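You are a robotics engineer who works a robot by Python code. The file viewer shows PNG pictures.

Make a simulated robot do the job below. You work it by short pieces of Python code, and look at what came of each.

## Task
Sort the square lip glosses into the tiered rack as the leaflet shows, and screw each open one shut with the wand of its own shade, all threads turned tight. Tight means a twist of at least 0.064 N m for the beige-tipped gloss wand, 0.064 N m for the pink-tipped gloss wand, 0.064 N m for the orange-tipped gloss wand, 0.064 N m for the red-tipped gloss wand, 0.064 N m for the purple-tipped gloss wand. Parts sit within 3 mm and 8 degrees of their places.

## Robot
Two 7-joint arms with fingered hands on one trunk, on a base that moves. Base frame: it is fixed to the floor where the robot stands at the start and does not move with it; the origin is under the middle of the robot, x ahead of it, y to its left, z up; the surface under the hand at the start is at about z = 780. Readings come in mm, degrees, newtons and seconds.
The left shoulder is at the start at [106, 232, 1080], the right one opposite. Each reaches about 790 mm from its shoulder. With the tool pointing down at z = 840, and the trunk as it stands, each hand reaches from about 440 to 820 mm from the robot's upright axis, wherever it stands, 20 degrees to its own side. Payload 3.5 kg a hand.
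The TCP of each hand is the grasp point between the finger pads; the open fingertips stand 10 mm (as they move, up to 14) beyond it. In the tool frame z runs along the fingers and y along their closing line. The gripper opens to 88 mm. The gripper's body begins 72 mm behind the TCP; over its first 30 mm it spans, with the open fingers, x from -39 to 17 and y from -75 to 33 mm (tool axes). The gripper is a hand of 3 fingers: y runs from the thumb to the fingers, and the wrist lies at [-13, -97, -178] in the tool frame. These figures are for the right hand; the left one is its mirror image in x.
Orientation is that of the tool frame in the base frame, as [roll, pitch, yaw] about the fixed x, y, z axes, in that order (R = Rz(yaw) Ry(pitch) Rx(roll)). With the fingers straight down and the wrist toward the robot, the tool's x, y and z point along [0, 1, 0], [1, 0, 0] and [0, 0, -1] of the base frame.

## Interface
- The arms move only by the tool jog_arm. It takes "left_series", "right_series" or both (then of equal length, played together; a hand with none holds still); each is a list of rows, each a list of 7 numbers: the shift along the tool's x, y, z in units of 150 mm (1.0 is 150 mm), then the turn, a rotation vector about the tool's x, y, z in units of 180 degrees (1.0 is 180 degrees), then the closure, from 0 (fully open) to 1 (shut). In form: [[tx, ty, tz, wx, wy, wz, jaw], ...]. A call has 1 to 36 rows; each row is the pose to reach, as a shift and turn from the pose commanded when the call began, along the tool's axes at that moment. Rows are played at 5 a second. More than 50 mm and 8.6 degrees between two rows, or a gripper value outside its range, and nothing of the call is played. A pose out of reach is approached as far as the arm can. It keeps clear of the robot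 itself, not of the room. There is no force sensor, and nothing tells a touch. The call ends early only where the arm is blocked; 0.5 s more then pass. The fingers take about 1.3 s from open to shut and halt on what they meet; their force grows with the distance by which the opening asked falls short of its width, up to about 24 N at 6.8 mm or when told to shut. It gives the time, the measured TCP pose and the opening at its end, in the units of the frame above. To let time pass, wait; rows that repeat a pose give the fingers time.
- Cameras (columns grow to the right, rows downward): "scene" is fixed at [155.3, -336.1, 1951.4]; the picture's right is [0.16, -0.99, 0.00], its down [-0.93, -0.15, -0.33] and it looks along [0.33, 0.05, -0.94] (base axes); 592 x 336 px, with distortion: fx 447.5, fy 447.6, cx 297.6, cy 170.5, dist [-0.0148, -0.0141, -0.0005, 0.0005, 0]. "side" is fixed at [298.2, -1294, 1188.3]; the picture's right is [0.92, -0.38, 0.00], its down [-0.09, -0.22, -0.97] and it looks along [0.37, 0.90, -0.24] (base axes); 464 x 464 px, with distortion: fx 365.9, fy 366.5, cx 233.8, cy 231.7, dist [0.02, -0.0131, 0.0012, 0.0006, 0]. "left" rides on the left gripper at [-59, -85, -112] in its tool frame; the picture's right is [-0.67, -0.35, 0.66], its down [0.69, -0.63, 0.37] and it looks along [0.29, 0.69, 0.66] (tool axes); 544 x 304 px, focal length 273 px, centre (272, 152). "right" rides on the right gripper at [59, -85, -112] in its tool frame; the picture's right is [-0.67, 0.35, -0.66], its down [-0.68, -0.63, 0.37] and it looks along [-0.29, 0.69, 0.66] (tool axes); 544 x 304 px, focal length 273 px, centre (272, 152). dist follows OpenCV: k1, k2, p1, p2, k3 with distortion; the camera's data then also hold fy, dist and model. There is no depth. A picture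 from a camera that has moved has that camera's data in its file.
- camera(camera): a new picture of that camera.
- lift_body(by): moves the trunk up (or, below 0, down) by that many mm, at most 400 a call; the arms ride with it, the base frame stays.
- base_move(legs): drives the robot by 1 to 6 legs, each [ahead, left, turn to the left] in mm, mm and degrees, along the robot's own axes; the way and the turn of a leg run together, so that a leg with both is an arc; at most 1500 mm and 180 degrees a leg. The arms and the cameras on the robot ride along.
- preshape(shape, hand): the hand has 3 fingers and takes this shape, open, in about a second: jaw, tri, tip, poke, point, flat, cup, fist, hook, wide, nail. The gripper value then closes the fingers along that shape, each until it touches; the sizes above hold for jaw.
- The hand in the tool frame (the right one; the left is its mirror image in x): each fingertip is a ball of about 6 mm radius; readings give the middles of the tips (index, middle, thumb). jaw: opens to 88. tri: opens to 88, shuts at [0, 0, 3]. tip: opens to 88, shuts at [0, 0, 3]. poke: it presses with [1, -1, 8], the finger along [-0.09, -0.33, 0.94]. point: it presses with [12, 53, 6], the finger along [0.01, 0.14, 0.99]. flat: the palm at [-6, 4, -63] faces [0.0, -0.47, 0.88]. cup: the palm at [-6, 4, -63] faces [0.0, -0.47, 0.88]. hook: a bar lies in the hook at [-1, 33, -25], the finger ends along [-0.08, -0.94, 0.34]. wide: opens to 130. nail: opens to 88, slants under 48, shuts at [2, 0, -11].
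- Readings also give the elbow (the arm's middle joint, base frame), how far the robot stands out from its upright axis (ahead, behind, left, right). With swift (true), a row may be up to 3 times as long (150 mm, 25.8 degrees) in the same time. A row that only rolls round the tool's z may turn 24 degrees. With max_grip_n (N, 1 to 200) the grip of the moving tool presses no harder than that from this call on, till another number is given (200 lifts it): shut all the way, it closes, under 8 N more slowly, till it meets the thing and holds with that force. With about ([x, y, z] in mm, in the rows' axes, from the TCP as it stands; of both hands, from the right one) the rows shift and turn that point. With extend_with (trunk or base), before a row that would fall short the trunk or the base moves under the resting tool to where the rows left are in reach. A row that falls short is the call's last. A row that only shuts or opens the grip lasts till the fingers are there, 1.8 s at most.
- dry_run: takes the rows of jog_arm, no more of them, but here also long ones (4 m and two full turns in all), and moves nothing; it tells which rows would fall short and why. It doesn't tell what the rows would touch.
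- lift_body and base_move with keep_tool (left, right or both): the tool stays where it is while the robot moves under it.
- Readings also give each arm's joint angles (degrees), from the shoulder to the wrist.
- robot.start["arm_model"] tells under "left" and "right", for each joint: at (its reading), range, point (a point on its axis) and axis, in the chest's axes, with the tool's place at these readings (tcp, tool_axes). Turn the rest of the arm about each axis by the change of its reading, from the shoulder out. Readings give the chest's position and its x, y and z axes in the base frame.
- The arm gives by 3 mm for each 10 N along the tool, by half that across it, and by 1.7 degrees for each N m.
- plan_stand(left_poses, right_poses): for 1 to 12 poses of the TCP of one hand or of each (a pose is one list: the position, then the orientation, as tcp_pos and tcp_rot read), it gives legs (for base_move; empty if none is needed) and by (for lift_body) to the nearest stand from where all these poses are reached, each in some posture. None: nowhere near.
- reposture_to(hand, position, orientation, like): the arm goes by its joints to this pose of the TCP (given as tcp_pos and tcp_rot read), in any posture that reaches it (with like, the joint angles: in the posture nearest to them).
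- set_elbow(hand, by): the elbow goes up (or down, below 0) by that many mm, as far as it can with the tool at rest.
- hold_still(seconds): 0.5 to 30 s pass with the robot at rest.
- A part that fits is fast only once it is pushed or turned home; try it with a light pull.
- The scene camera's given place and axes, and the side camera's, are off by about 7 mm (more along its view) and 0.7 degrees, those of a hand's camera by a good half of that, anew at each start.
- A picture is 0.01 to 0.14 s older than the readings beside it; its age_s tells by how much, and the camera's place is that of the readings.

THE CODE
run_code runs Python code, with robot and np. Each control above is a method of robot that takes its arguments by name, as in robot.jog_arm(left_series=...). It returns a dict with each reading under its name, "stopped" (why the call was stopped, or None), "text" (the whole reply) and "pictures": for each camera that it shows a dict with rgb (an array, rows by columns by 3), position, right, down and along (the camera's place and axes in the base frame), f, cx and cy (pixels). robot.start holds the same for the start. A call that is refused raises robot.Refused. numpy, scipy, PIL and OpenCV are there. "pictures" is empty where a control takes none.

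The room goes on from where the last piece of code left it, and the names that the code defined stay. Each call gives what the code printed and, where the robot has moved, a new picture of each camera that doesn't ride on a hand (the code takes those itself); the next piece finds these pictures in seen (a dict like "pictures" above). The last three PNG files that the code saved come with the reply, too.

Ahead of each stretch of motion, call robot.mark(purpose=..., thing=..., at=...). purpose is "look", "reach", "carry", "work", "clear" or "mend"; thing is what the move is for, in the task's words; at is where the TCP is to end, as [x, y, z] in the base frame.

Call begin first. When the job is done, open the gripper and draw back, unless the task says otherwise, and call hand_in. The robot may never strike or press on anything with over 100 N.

Request:
begin()

```text
The code runs in /workdir/runs/start0.
t: 0.0
left_tcp_pos: [519.5, 84.9, 1087.4]
left_tcp_rot: [-179.9, 0.0, 90.0]
left_grip_width: 87.9
left_shape: jaw
left_fingertips: [[-4.9, 49.0, 1.5], [9.0, 49.6, 2.4], [0.4, -49.4, 0.8]]
left_joint angles: [112.1, 56.3, -56.8, 109.0, 119.7, -123.7, 117.8]
left_elbow: [358.5, 362.0, 1176.2]
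right_tcp_pos: [463.4, -317.3, 1097.9]
right_tcp_rot: [-179.9, 0.0, 90.0]
right_grip_width: 87.4
right_shape: jaw
right_fingertips: [[5.0, 50.3, 3.1], [-9.5, 49.9, 2.4], [-0.5, -50.0, 1.3]]
right_joint angles: [75.0, 98.6, -21.6, 119.6, 127.4, -108.4, 81.2]
right_elbow: [185.8, -518.2, 1146.3]
trunk travel left (down, up): [-150.0, 305.0]
robot x, y, heading: [0.9, -0.8, 0.2]
stands out: [583.0, 234.0, 428.0, 584.0]
chest position: [46.5, -1.0, 1067.1]
chest axes: [[0.9694, 0.0002, -0.2454], [0.0, 1.0, 0.0009], [0.2454, -0.0008, 0.9694]]
at 0 s; pictures: scene, side
```

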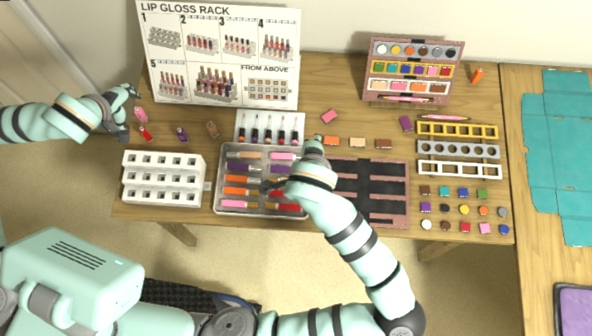

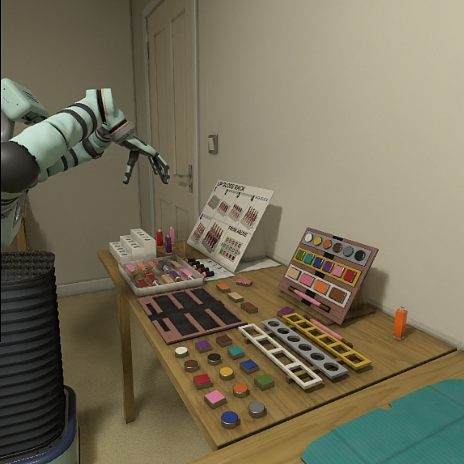

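```python
from PIL import Image
import numpy as np, json
print(robot.start.keys())
print(robot.start['arm_model'])
def save(p,name,s=2,crop=None):
    im=Image.fromarray(p['rgb'] if isinstance(p,dict) else p)
    if crop: im=im.crop(crop)
    im=im.resize((int(im.width*s),int(im.height*s)),Image.LANCZOS)
    im.save(name)
L=robot.camera(camera='left');R=robot.camera(camera='right')
print(L['text'])
pl=L['pictures']['left'];pr=R['pictures']['right']
print({k:v for k,v in pl.items() if k!='rgb'})
print({k:v for k,v in robot.start['pictures']['scene'].items() if k!='rgb'})
save(pl,'l.png');save(pr,'r.png')
save(robot.start['pictures']['scene'],'s.png',5,(100,0,350,230))
```

```text
dict_keys(['stopped', 'text', 't', 'left_tcp_pos', 'left_tcp_rot', 'left_grip_width', 'left_shape', 'left_fingertips', 'left_joint angles', 'left_elbow', 'right_tcp_pos', 'right_tcp_rot', 'right_grip_width', 'right_shape', 'right_fingertips', 'right_joint angles', 'right_elbow', 'trunk travel left (down, up)', 'robot x, y, heading', 'stands out', 'chest position', 'chest axes', 'pictures', 'arm_model'])
{'left': {'at': [112.08, 56.28, -56.75, 108.96, 119.75, -123.67, 117.83], 'range': [[-66.0, 170.0], [-23.0, 147.0], [-147.0, 147.0], [2.0, 144.0], [-164.0, 164.0], [-164.0, 164.0], [-172.0, 172.0]], 'point': [[35.8, 173.9, 0.3], [54.2, 233.2, 26.5], [119.1, 279.9, 68.7], [278.4, 364.8, 181.2], [303.6, 284.1, 226.6], [309.9, 99.2, 286.2], [352.9, 99.2, 251.8]], 'axis': [[0.0009, -0.9556, -0.2947], [-0.3792, -0.273, 0.8841], [-0.7177, -0.5164, -0.4673], [0.6374, -0.2166, -0.7395], [-0.0323, 0.9513, -0.3065], [-0.8688, 0.4041, -0.2862], [-0.7811, 0.0007, 0.6244]], 'slides': [False, False, False, False, False, False, False], 'tcp': [447.9, 86.4, 137.9], 'tool_axes': [[0.0001, 1.0, -0.0009], [0.9688,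 0.0001, 0.248], [0.248, -0.0009, -0.9688]]}, 'right': {'at': [75.02, 98.64, -21.61, 119.64, 127.45, -108.37, 81.2], 'range': [[-66.0, 170.0], [-23.0, 147.0], [-147.0, 147.0], [2.0, 144.0], [-164.0, 164.0], [-164.0, 164.0], [-172.0, 172.0]], 'point': [[35.8, -172.1, 0.6], [54.9, -235.1, 14.9], [67.8, -321.5, 38.1], [114.9, -514.6, 114.0], [167.3, -468.1, 179.5], [253.2, -327.1, 282.2], [296.1, -327.2, 247.8]], 'axis': [[-0.0013, -0.9551, 0.2963], [-0.2552, -0.2862, -0.9236], [0.1424, -0.9559, 0.2569], [-0.7951, 0.0441, 0.6049], [0.4419, 0.7251, 0.5281], [0.9252, -0.1329, 0.3554], [0.7806, -0.0013, -0.6251]], 'slides': [False, False, False, False, False, False, False], 'tcp': [391.0, -314.7, 133.8], 'tool_axes': [[0.0009, 1.0, -0.0009], [0.969, -0.0006, 0.2472], [0.2472, -0.0011, -0.969]]}}
taken
{'position': array([ 435.2,   25.2, 1200.2]), 'right': array([-0.351 , -0.6684, -0.6559]), 'down': array([-0.629 ,  0.6871, -0.3636]), 'along': array([ 0.6936,  0.285 , -0.6616]), 'f': 272.7, 'cx': 272.0, 'cy': 152.0, 'age_s': 0.024}
{'position': array([ 155.3, -336.1, 1951.4]), 'right': array([ 0.1618, -0.9868,  0.    ]), 'down': array([-0.9307, -0.1526, -0.3324]), 'along': array([ 0.3281,  0.0538, -0.9431]), 'f': 447.5, 'cx': 297.6, 'cy': 170.5, 'fy': 447.6, 'dist': array([-0.0148, -0.0141, -0.0005,  0.0005,  0.    ]), 'model': 'radial', 'age_s': 0.063}
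at 0 s; pictures: l.png, r.png, s.png
```

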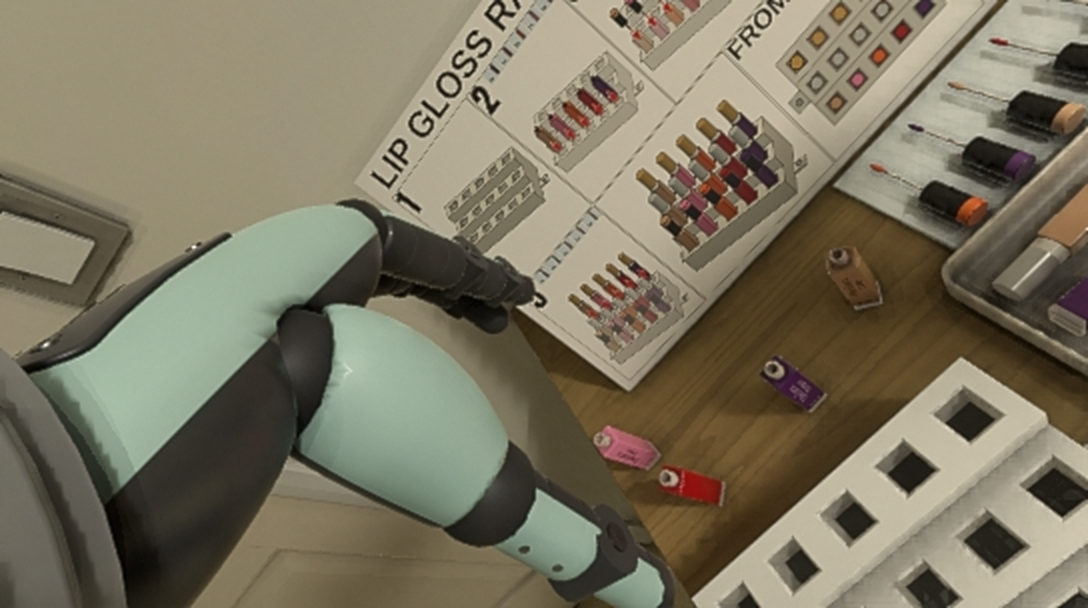

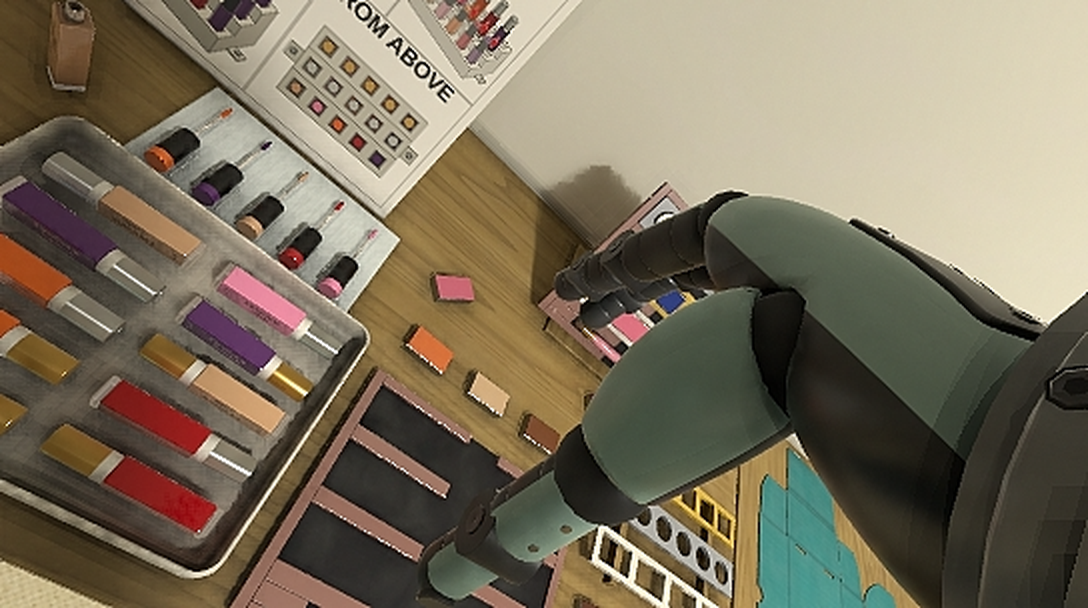

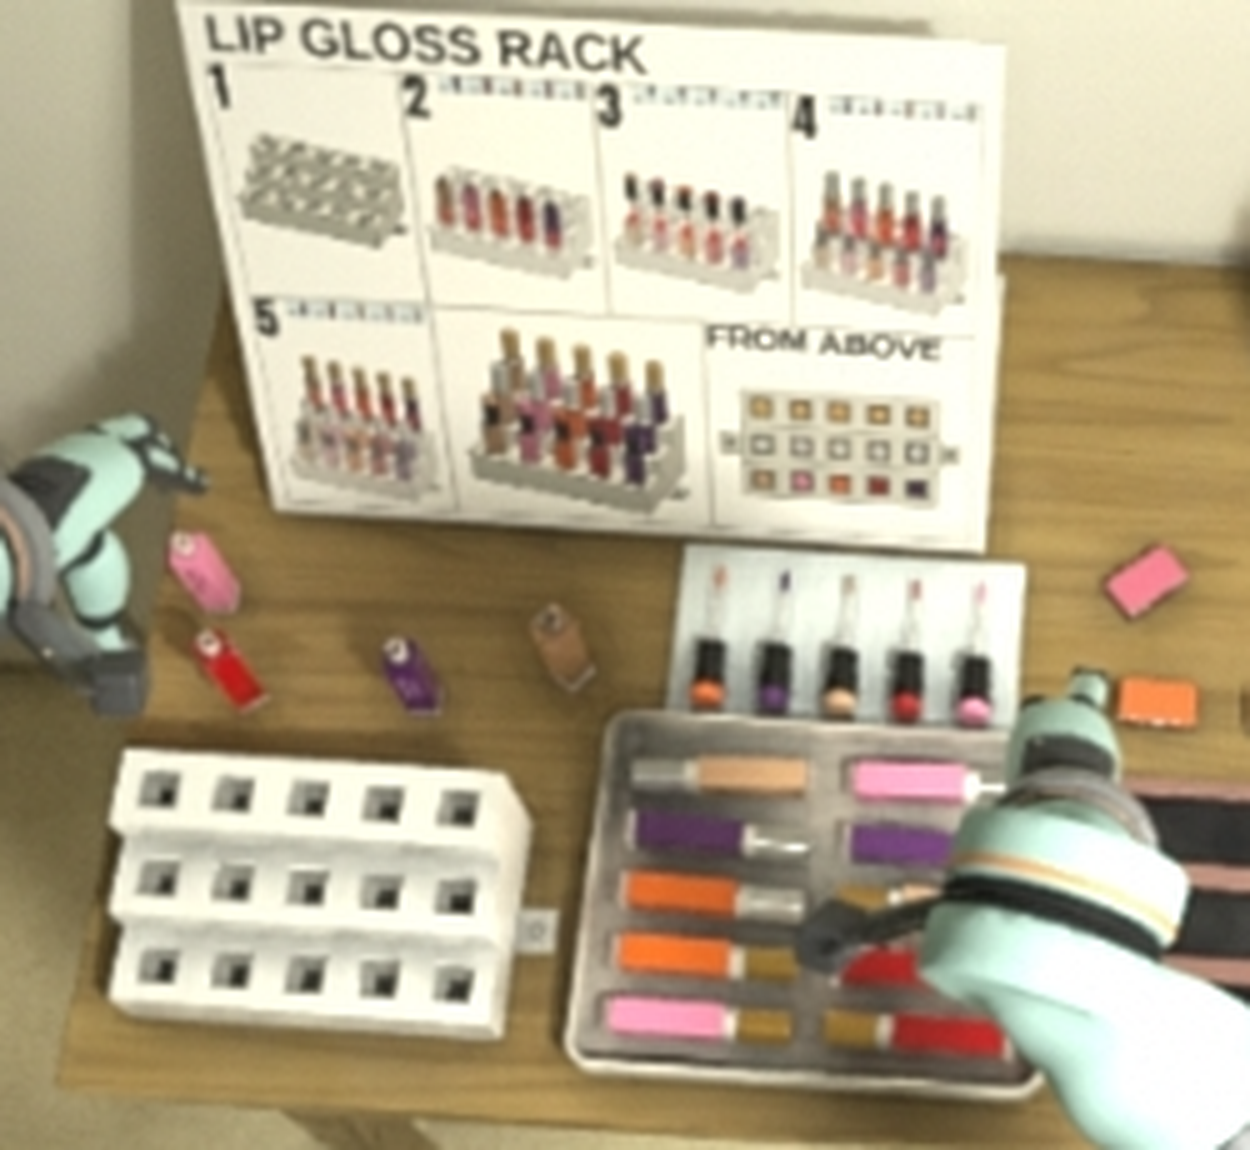

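```python
import cv2
def avg(cam,n=6):
    ps=[robot.camera(camera=cam)['pictures'][cam] for i in range(n)]
    p=dict(ps[0]); p['rgb']=np.mean([q['rgb'].astype(float) for q in ps],0).round().astype(np.uint8)
    print(cam,np.std([q['rgb'].astype(float) for q in ps],0).mean())
    return p
S0=avg('scene');D0=avg('side');L0=avg('left');R0=avg('right')
save(L0,'l.png',5,(170,0,500,200));save(R0,'r.png',5,(0,0,260,200));save(D0,'d.png',6,(90,170,290,350))
```

```text
scene 0.8305641599050777
side 0.6614116483363854
left 5.94276139622872
right 3.317859581558213
at 0 s; pictures: l.png, r.png, d.png
```

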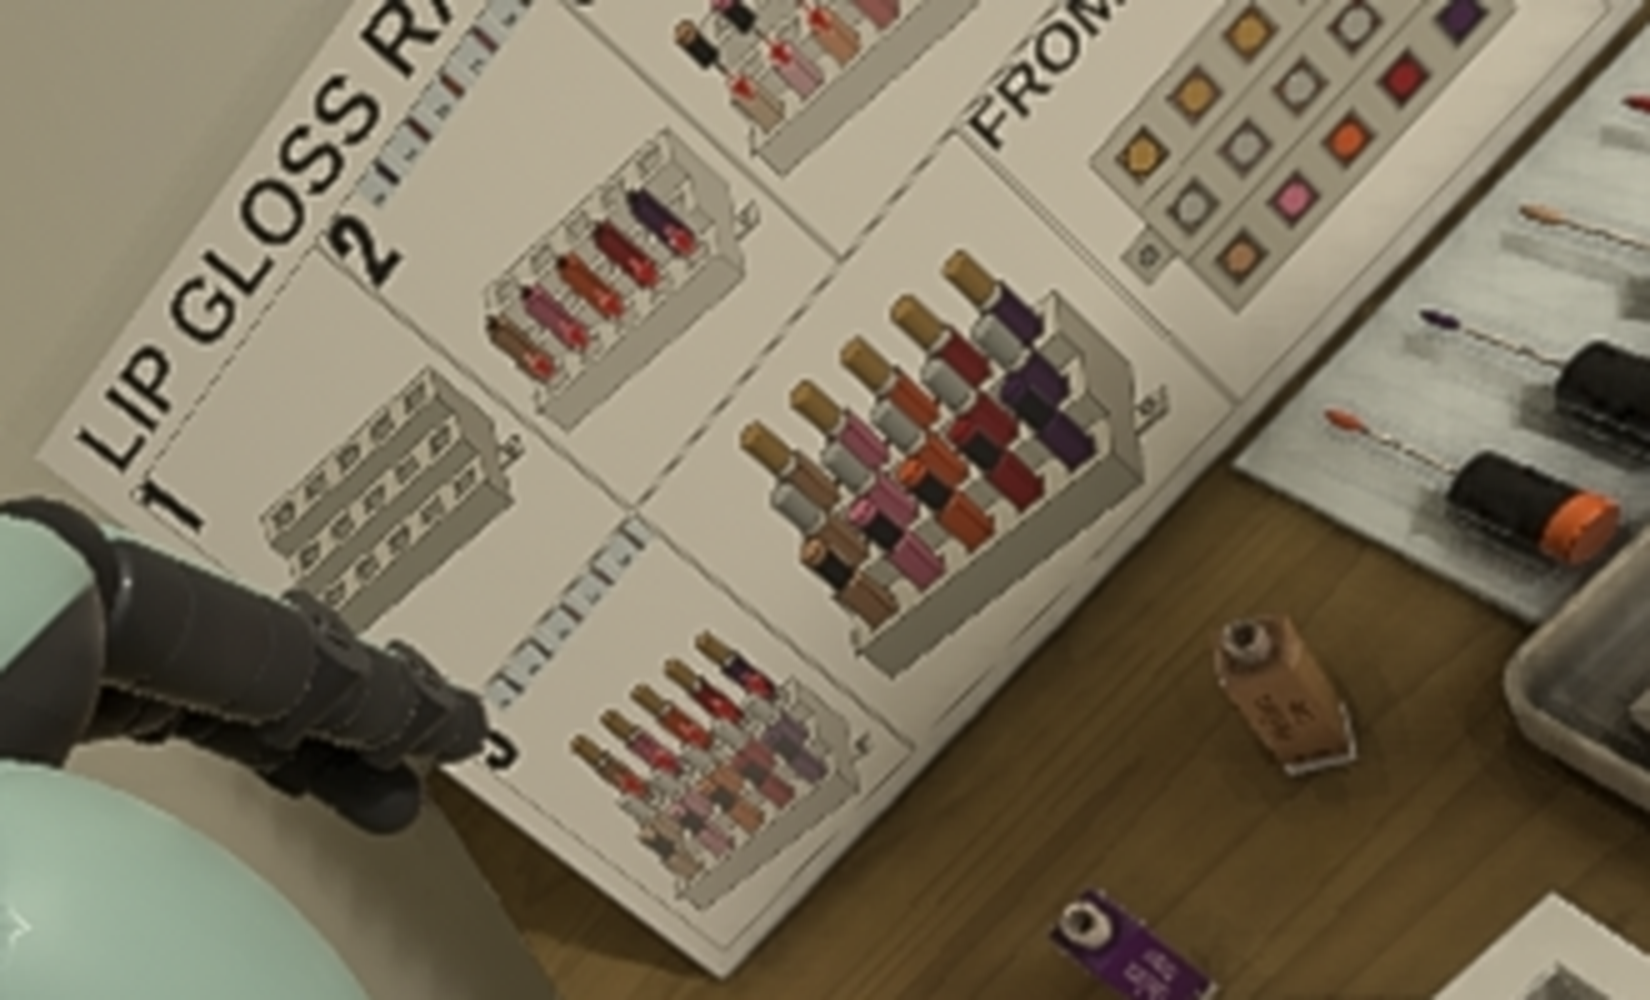

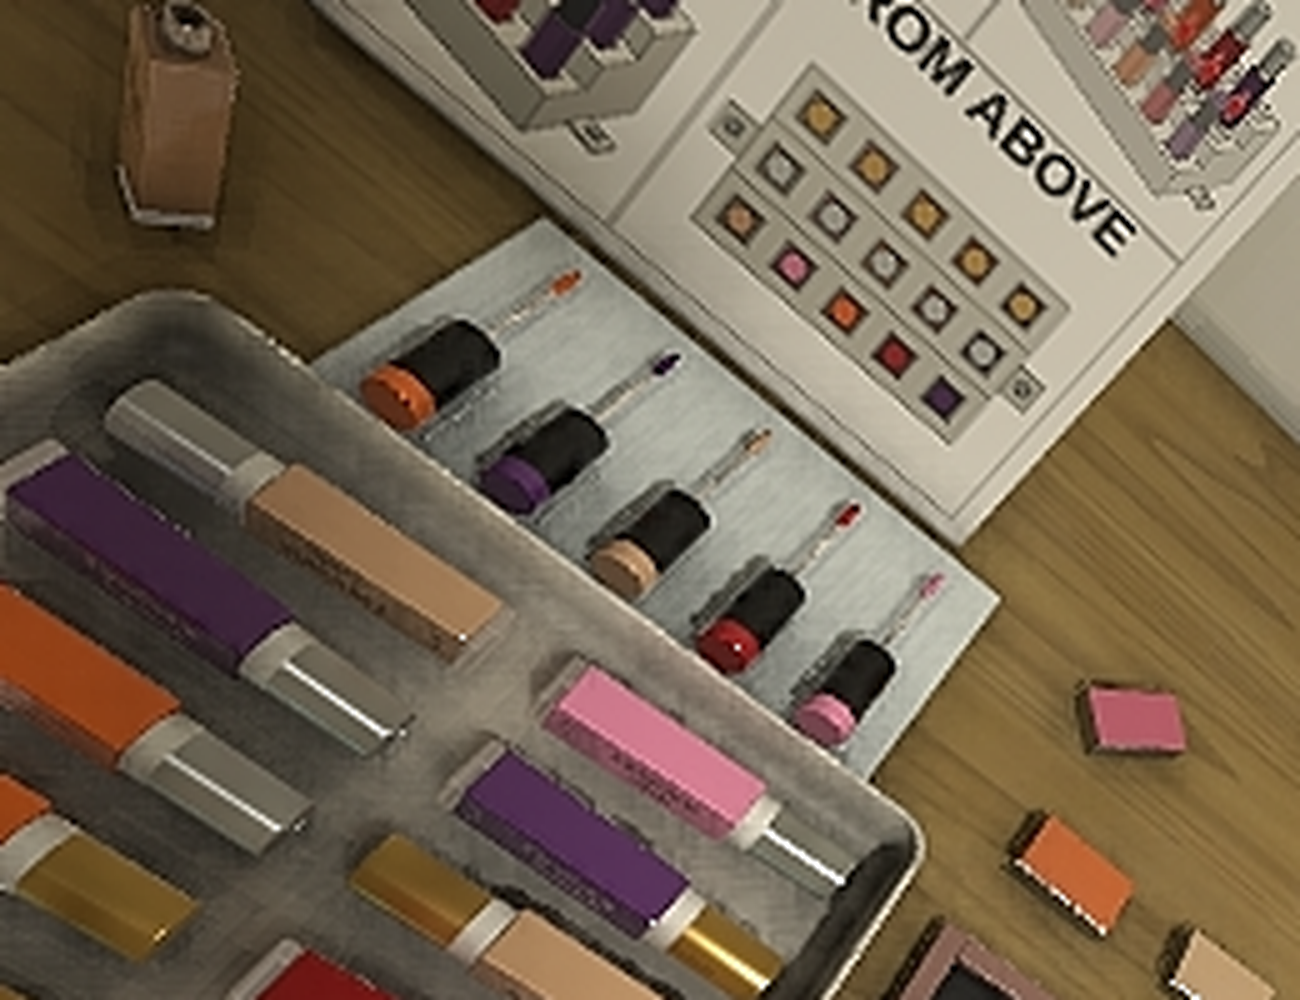

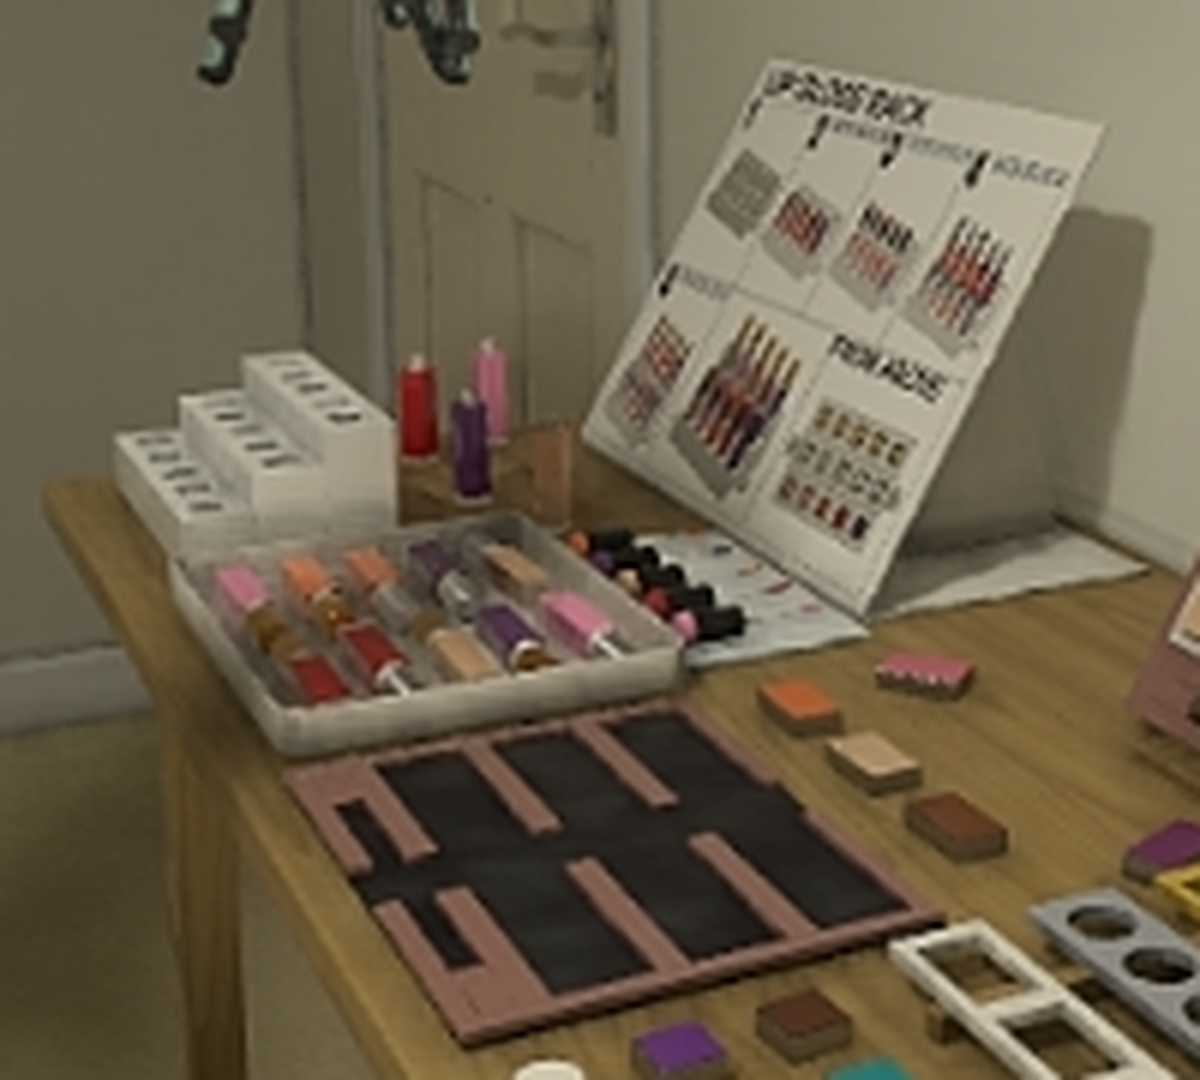

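```python
from scipy.spatial.transform import Rotation as Rot
np.set_printoptions(precision=2,suppress=True,linewidth=160)
def camR(p): 
    M=np.array([p['right'],p['down'],p['along']],float).T
    u,s,vt=np.linalg.svd(M); return u@vt
def KD(p):
    K=np.array([[p['f'],0,p['cx']],[0,p.get('fy',p['f']),p['cy']],[0,0,1.]]); return K,np.array(p.get('dist',np.zeros(5)),float)
def proj(p,X):
    X=np.atleast_2d(np.array(X,float)); K,D=KD(p)
    Xc=(X-p['position'])@camR(p)
    return cv2.projectPoints(Xc,np.zeros(3),np.zeros(3),K,D)[0][:,0]
def ray(p,uv):
    K,D=KD(p); n=cv2.undistortPoints(np.array([[uv]],float),K,D)[0,0]
    d=camR(p)@np.array([n[0],n[1],1.]); return np.array(p['position'],float),d/np.linalg.norm(d)
def onz(p,uv,z):
    o,d=ray(p,uv); return o+d*(z-o[2])/d[2]
def tri(*obs):
    A=np.zeros((3,3));b=np.zeros(3);rs=[ray(p,uv) for p,uv in obs]
    for o,d in rs:
        M=np.eye(3)-np.outer(d,d);A+=M;b+=M@o
    X=np.linalg.solve(A,b)
    return X,[round(float(np.linalg.norm(np.cross(X-o,d))),1) for o,d in rs]
def ortho(p,z,x0,x1,y0,y1,s=3):
    # top view: up = +x, left = +y
    xs=np.arange(x1,x0,-1/s);ys=np.arange(y1,y0,-1/s)
    Xg,Yg=np.meshgrid(xs,ys,indexing='ij')
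    P=np.stack([Xg.ravel(),Yg.ravel(),np.full(Xg.size,z)],1)
    Xc=(P-p['position'])@camR(p)
    K,D=KD(p); n=Xc[:,:2]/np.maximum(Xc[:,2:],1e-3); r2=(n**2).sum(1)
    k=1+D[0]*r2+D[1]*r2**2
    nx=n[:,0]*k+2*D[2]*n[:,0]*n[:,1]+D[3]*(r2+2*n[:,0]**2); ny=n[:,1]*k+D[2]*(r2+2*n[:,1]**2)+2*D[3]*n[:,0]*n[:,1]
    u=(nx*K[0,0]+K[0,2]).reshape(Xg.shape).astype(np.float32);v=(ny*K[1,1]+K[1,2]).reshape(Xg.shape).astype(np.float32)
    im=cv2.remap(p['rgb'],u,v,cv2.INTER_CUBIC)
    return im
def grid(im,x0,x1,y0,y1,s,step=50):
    im=im.copy()
    for x in np.arange(np.ceil(x0/step)*step,x1,step):
        r=int(round((x1-x)*s)); im[r,::3]=(0,255,255); cv2.putText(im,str(int(x)),(2,r-2),0,0.45,(0,255,255),1)
    for y in np.arange(np.ceil(y0/step)*step,y1,step):
        c=int(round((y1-y)*s)); im[::3,c]=(0,255,255); cv2.putText(im,str(int(y)),(c+2,12),0,0.45,(0,255,255),1)
    return im
def so(p,name,z,x0,x1,y0,y1,s=3,step=50):
    Image.fromarray(grid(ortho(p,z,x0,x1,y0,y1,s),x0,x1,y0,y1,s,step)).save(name)
so(S0,'s.png',780,300,900,-900,200,1.4)
so(L0,'l.png',780,400,750,-300,200,2.5)
so(R0,'r.png',780,400,750,-450,50,2.5)
```

```text
Traceback (most recent call last):
  File "code3", line 45, in <module>
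    so(S0,'s.png',780,300,900,-900,200,1.4)
    ~~^^^^^^^^^^^^^^^^^^^^^^^^^^^^^^^^^^^^^
  File "code3", line 44, in so
    Image.fromarray(grid(ortho(p,z,x0,x1,y0,y1,s),x0,x1,y0,y1,s,step)).save(name)
                    ~~~~^^^^^^^^^^^^^^^^^^^^^^^^^^^^^^^^^^^^^^^^^^^^^
  File "code3", line 39, in grid
    r=int(round((x1-x)*s)); im[r,::3]=(0,255,255); cv2.putText(im,str(int(x)),(2,r-2),0,0.45,(0,255,255),1)
                            ~~^^^^^^^
IndexError: index 840 is out of bounds for axis 0 with size 840
at 0 s; pictures: none, as the robot has not moved
```

```python
def grid(im,x0,x1,y0,y1,s,step=50):
    im=im.copy()
    for x in np.arange(np.ceil(x0/step)*step,x1,step):
        r=min(int(round((x1-x)*s)),im.shape[0]-1); im[r,::3]=(0,255,255); cv2.putText(im,str(int(x)),(2,r-2),0,0.45,(0,255,255),1)
    for y in np.arange(np.ceil(y0/step)*step,y1,step):
        c=min(int(round((y1-y)*s)),im.shape[1]-1); im[::3,c]=(0,255,255); cv2.putText(im,str(int(y)),(c+2,12),0,0.45,(0,255,255),1)
    return im
so(S0,'s.png',780,300,900,-900,200,1.4)
so(L0,'l.png',780,400,750,-300,200,2.5)
so(R0,'r.png',780,400,750,-450,50,2.5)
```

```text
at 0 s; pictures: s.png, l.png, r.png
```

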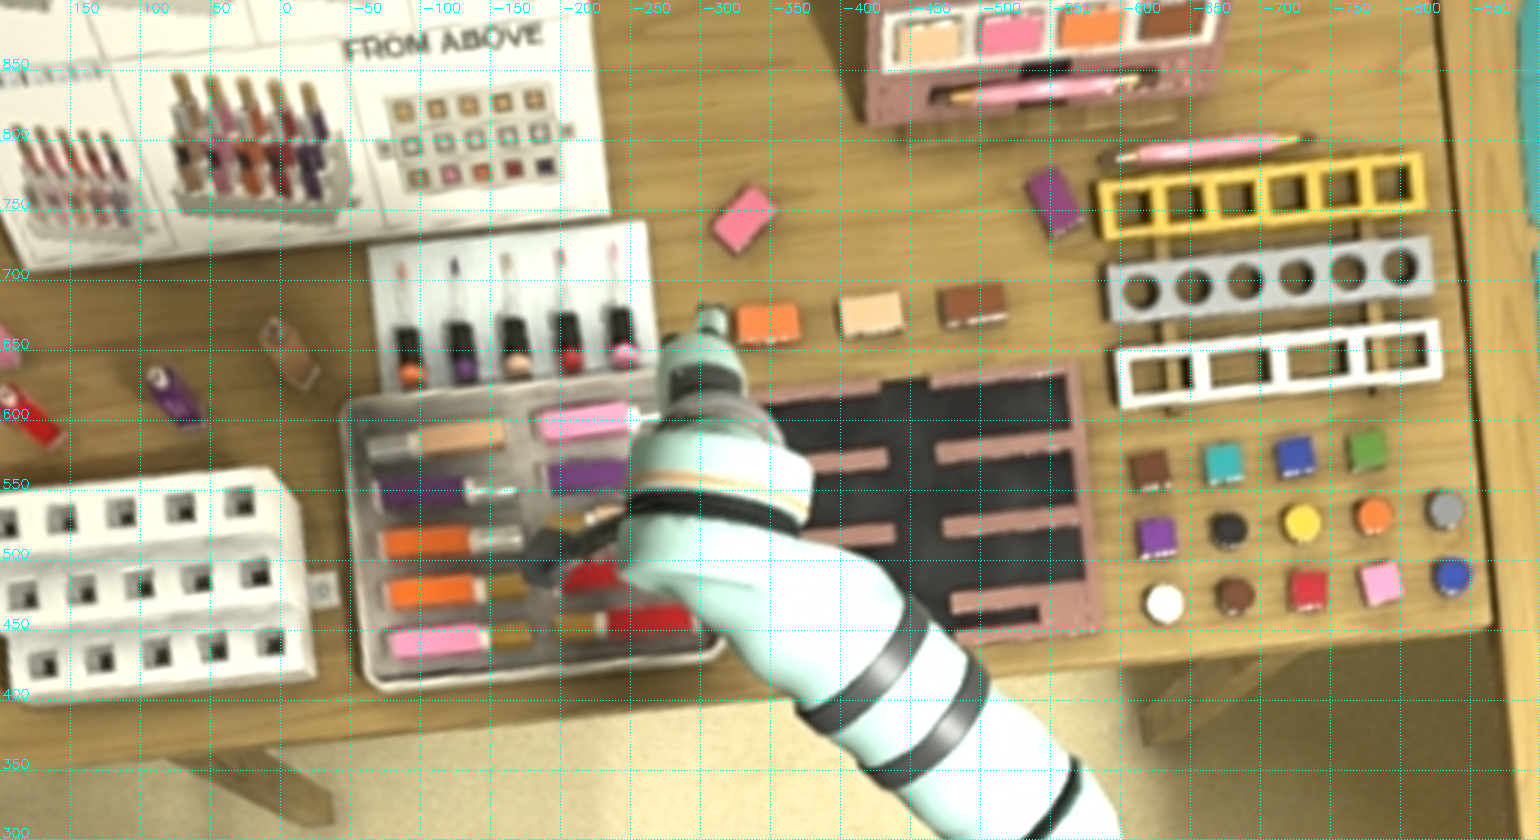

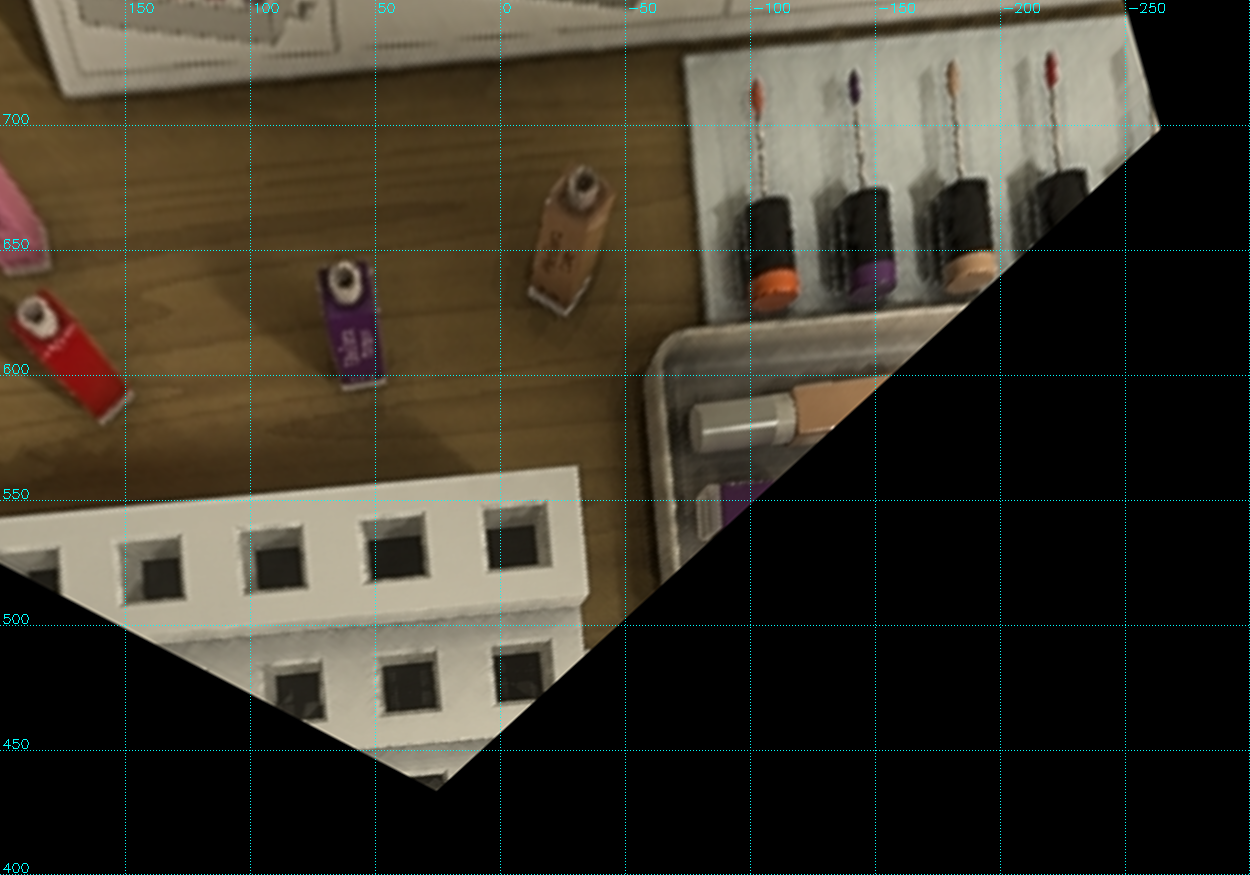

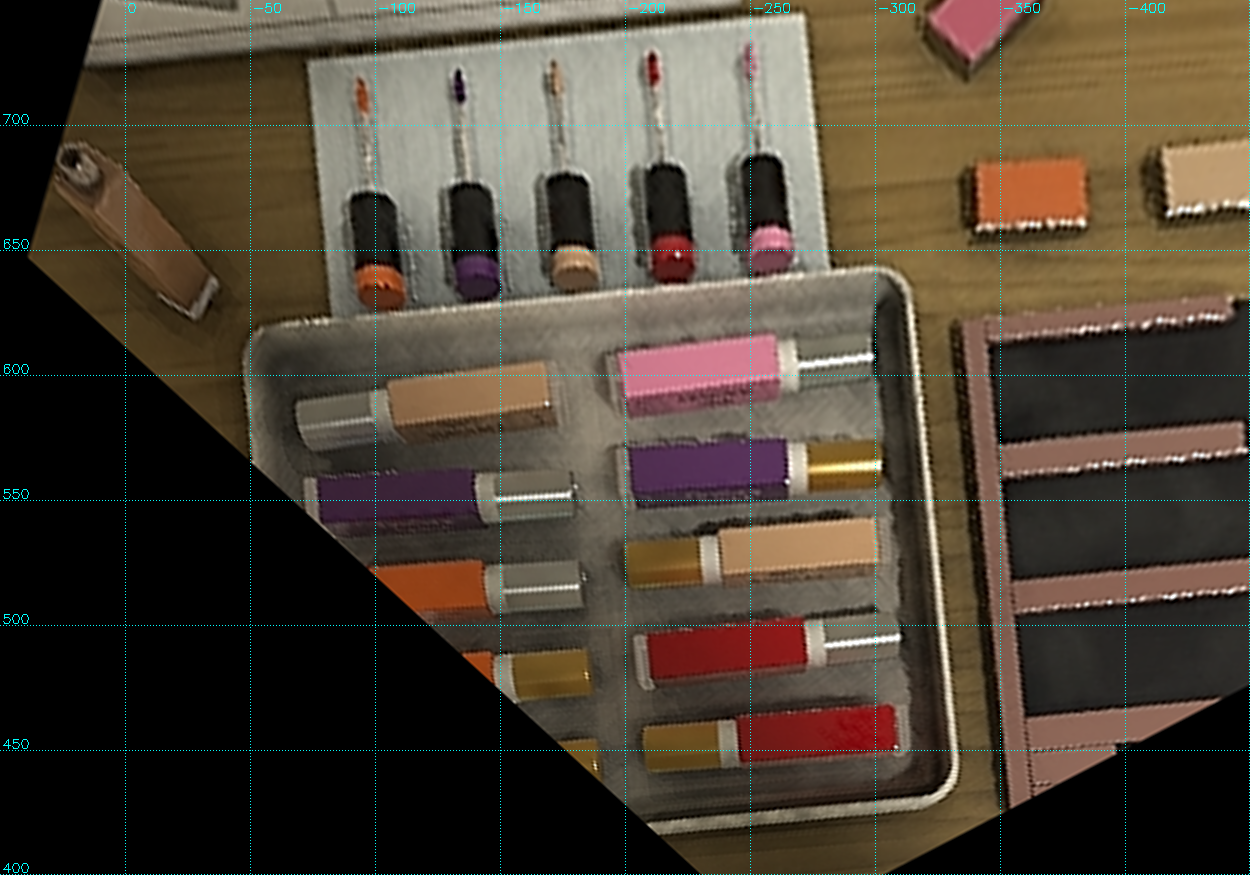

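```python
def zoom(p,name,box,s=8,step=10,pts=None):
    rgb=p['rgb'] if isinstance(p,dict) else p
    x0,y0,x1,y1=[int(v) for v in box]
    M=np.array([[s,0,-(x0)*s+ (s-1)/2],[0,s,-(y0)*s+(s-1)/2]],float)
    im=cv2.warpAffine(rgb,M,(int((x1-x0)*s),int((y1-y0)*s)),flags=cv2.INTER_CUBIC)
    if step:
        for x in range(-(-x0//step)*step,x1,step):
            c=int(round((x-x0)*s+(s-1)/2)); im[::6,c]=(0,255,255); cv2.putText(im,str(x),(c+2,12),0,0.4,(0,255,255),1)
        for y in range(-(-y0//step)*step,y1,step):
            r=int(round((y-y0)*s+(s-1)/2)); im[r,::6]=(0,255,255); cv2.putText(im,str(y),(2,r-2),0,0.4,(0,255,255),1)
    if pts is not None:
        for u,v in pts:
            cv2.drawMarker(im,(int(round((u-x0)*s+(s-1)/2)),int(round((v-y0)*s+(s-1)/2))),(0,255,0),cv2.MARKER_CROSS,9,1)
    if name: Image.fromarray(im).save(name)
    return im
def hcat(ims,name):
    h=max(i.shape[0] for i in ims)
    im=np.concatenate([np.pad(i,((0,h-i.shape[0]),(0,4),(0,0))) for i in ims],1)
    if name: Image.fromarray(im).save(name)
    return im
def vcat(ims,name):
    w=max(i.shape[1] for i in ims)
    im=np.concatenate([np.pad(i,((0,4),(0,w-i.shape[1]),(0,0))) for i in ims],0)
    if name: Image.fromarray(im).save(name)
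    return im
hcat([zoom(S0,None,(450,50,500,100),12),zoom(D0,None,(375,295,425,345),12)],'a.png')
hcat([zoom(S0,None,(115,140,220,215),8),zoom(D0,None,(100,220,170,280),10)],'b.png')
zoom(L0,'c.png',(290,110,544,304),6)
```

```text
at 0 s; pictures: a.png, b.png, c.png
```

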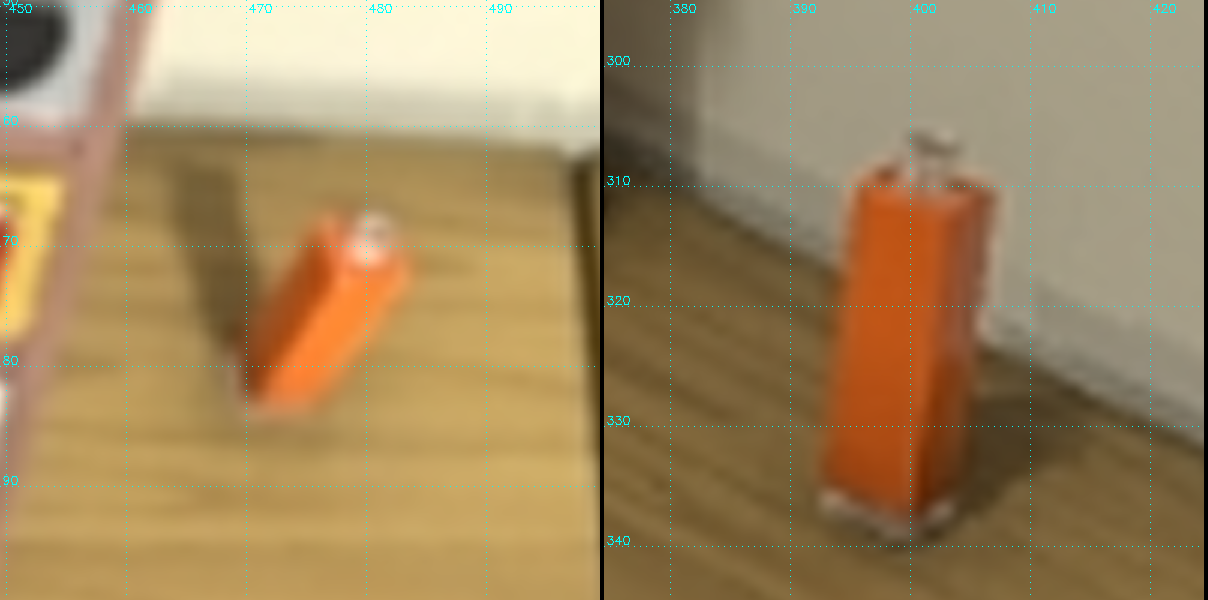

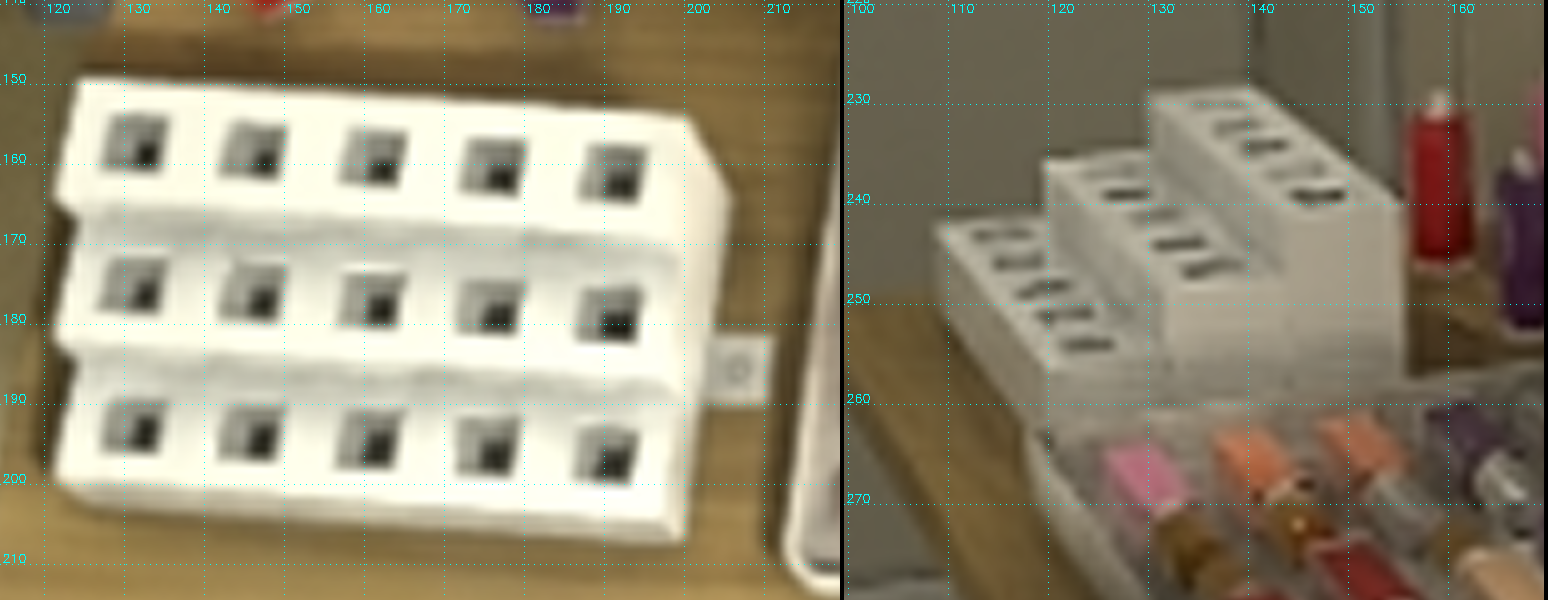

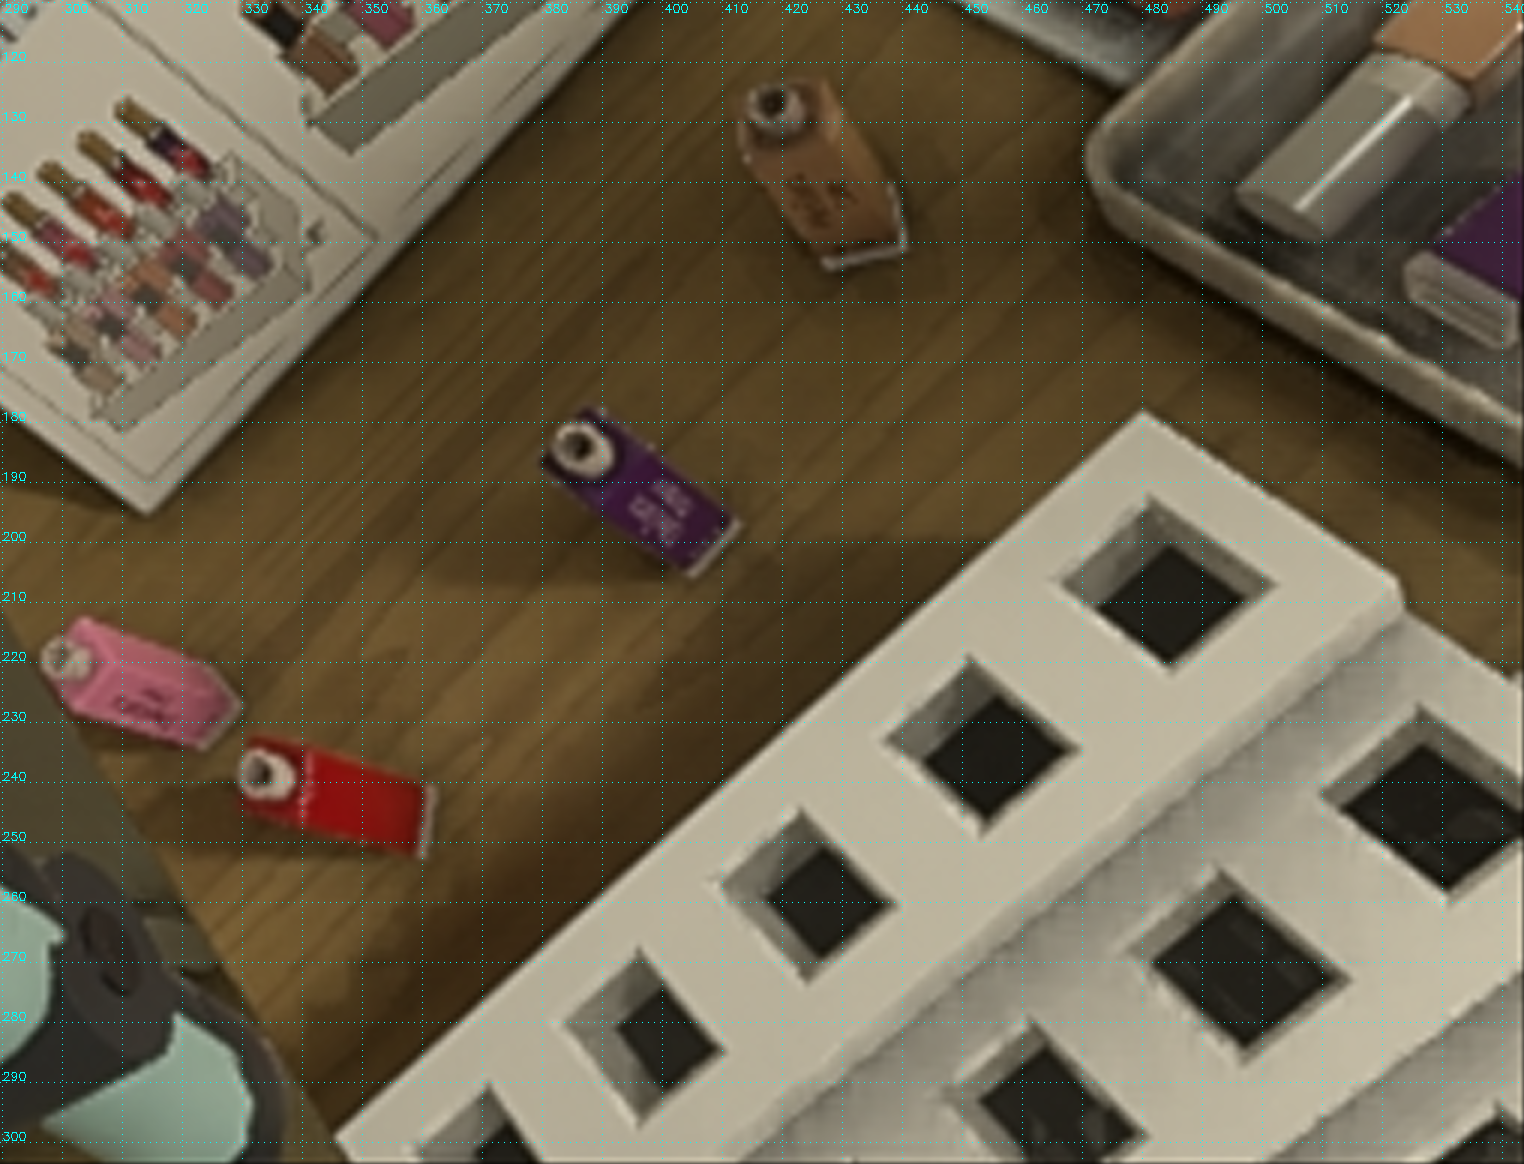

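```python
from scipy.optimize import least_squares
hcat([zoom(R0,None,(0,0,140,110),7),zoom(L0,None,(410,0,544,130),6)],'a.png')
hcat([zoom(R0,None,(100,30,230,170),6),zoom(S0,None,(225,100,345,160),7)],'b.png')
hcat([zoom(S0,None,(125,95,230,150),9),zoom(D0,None,(150,220,240,290),8)],'c.png')
```

```text
at 0 s; pictures: a.png, b.png, c.png
```

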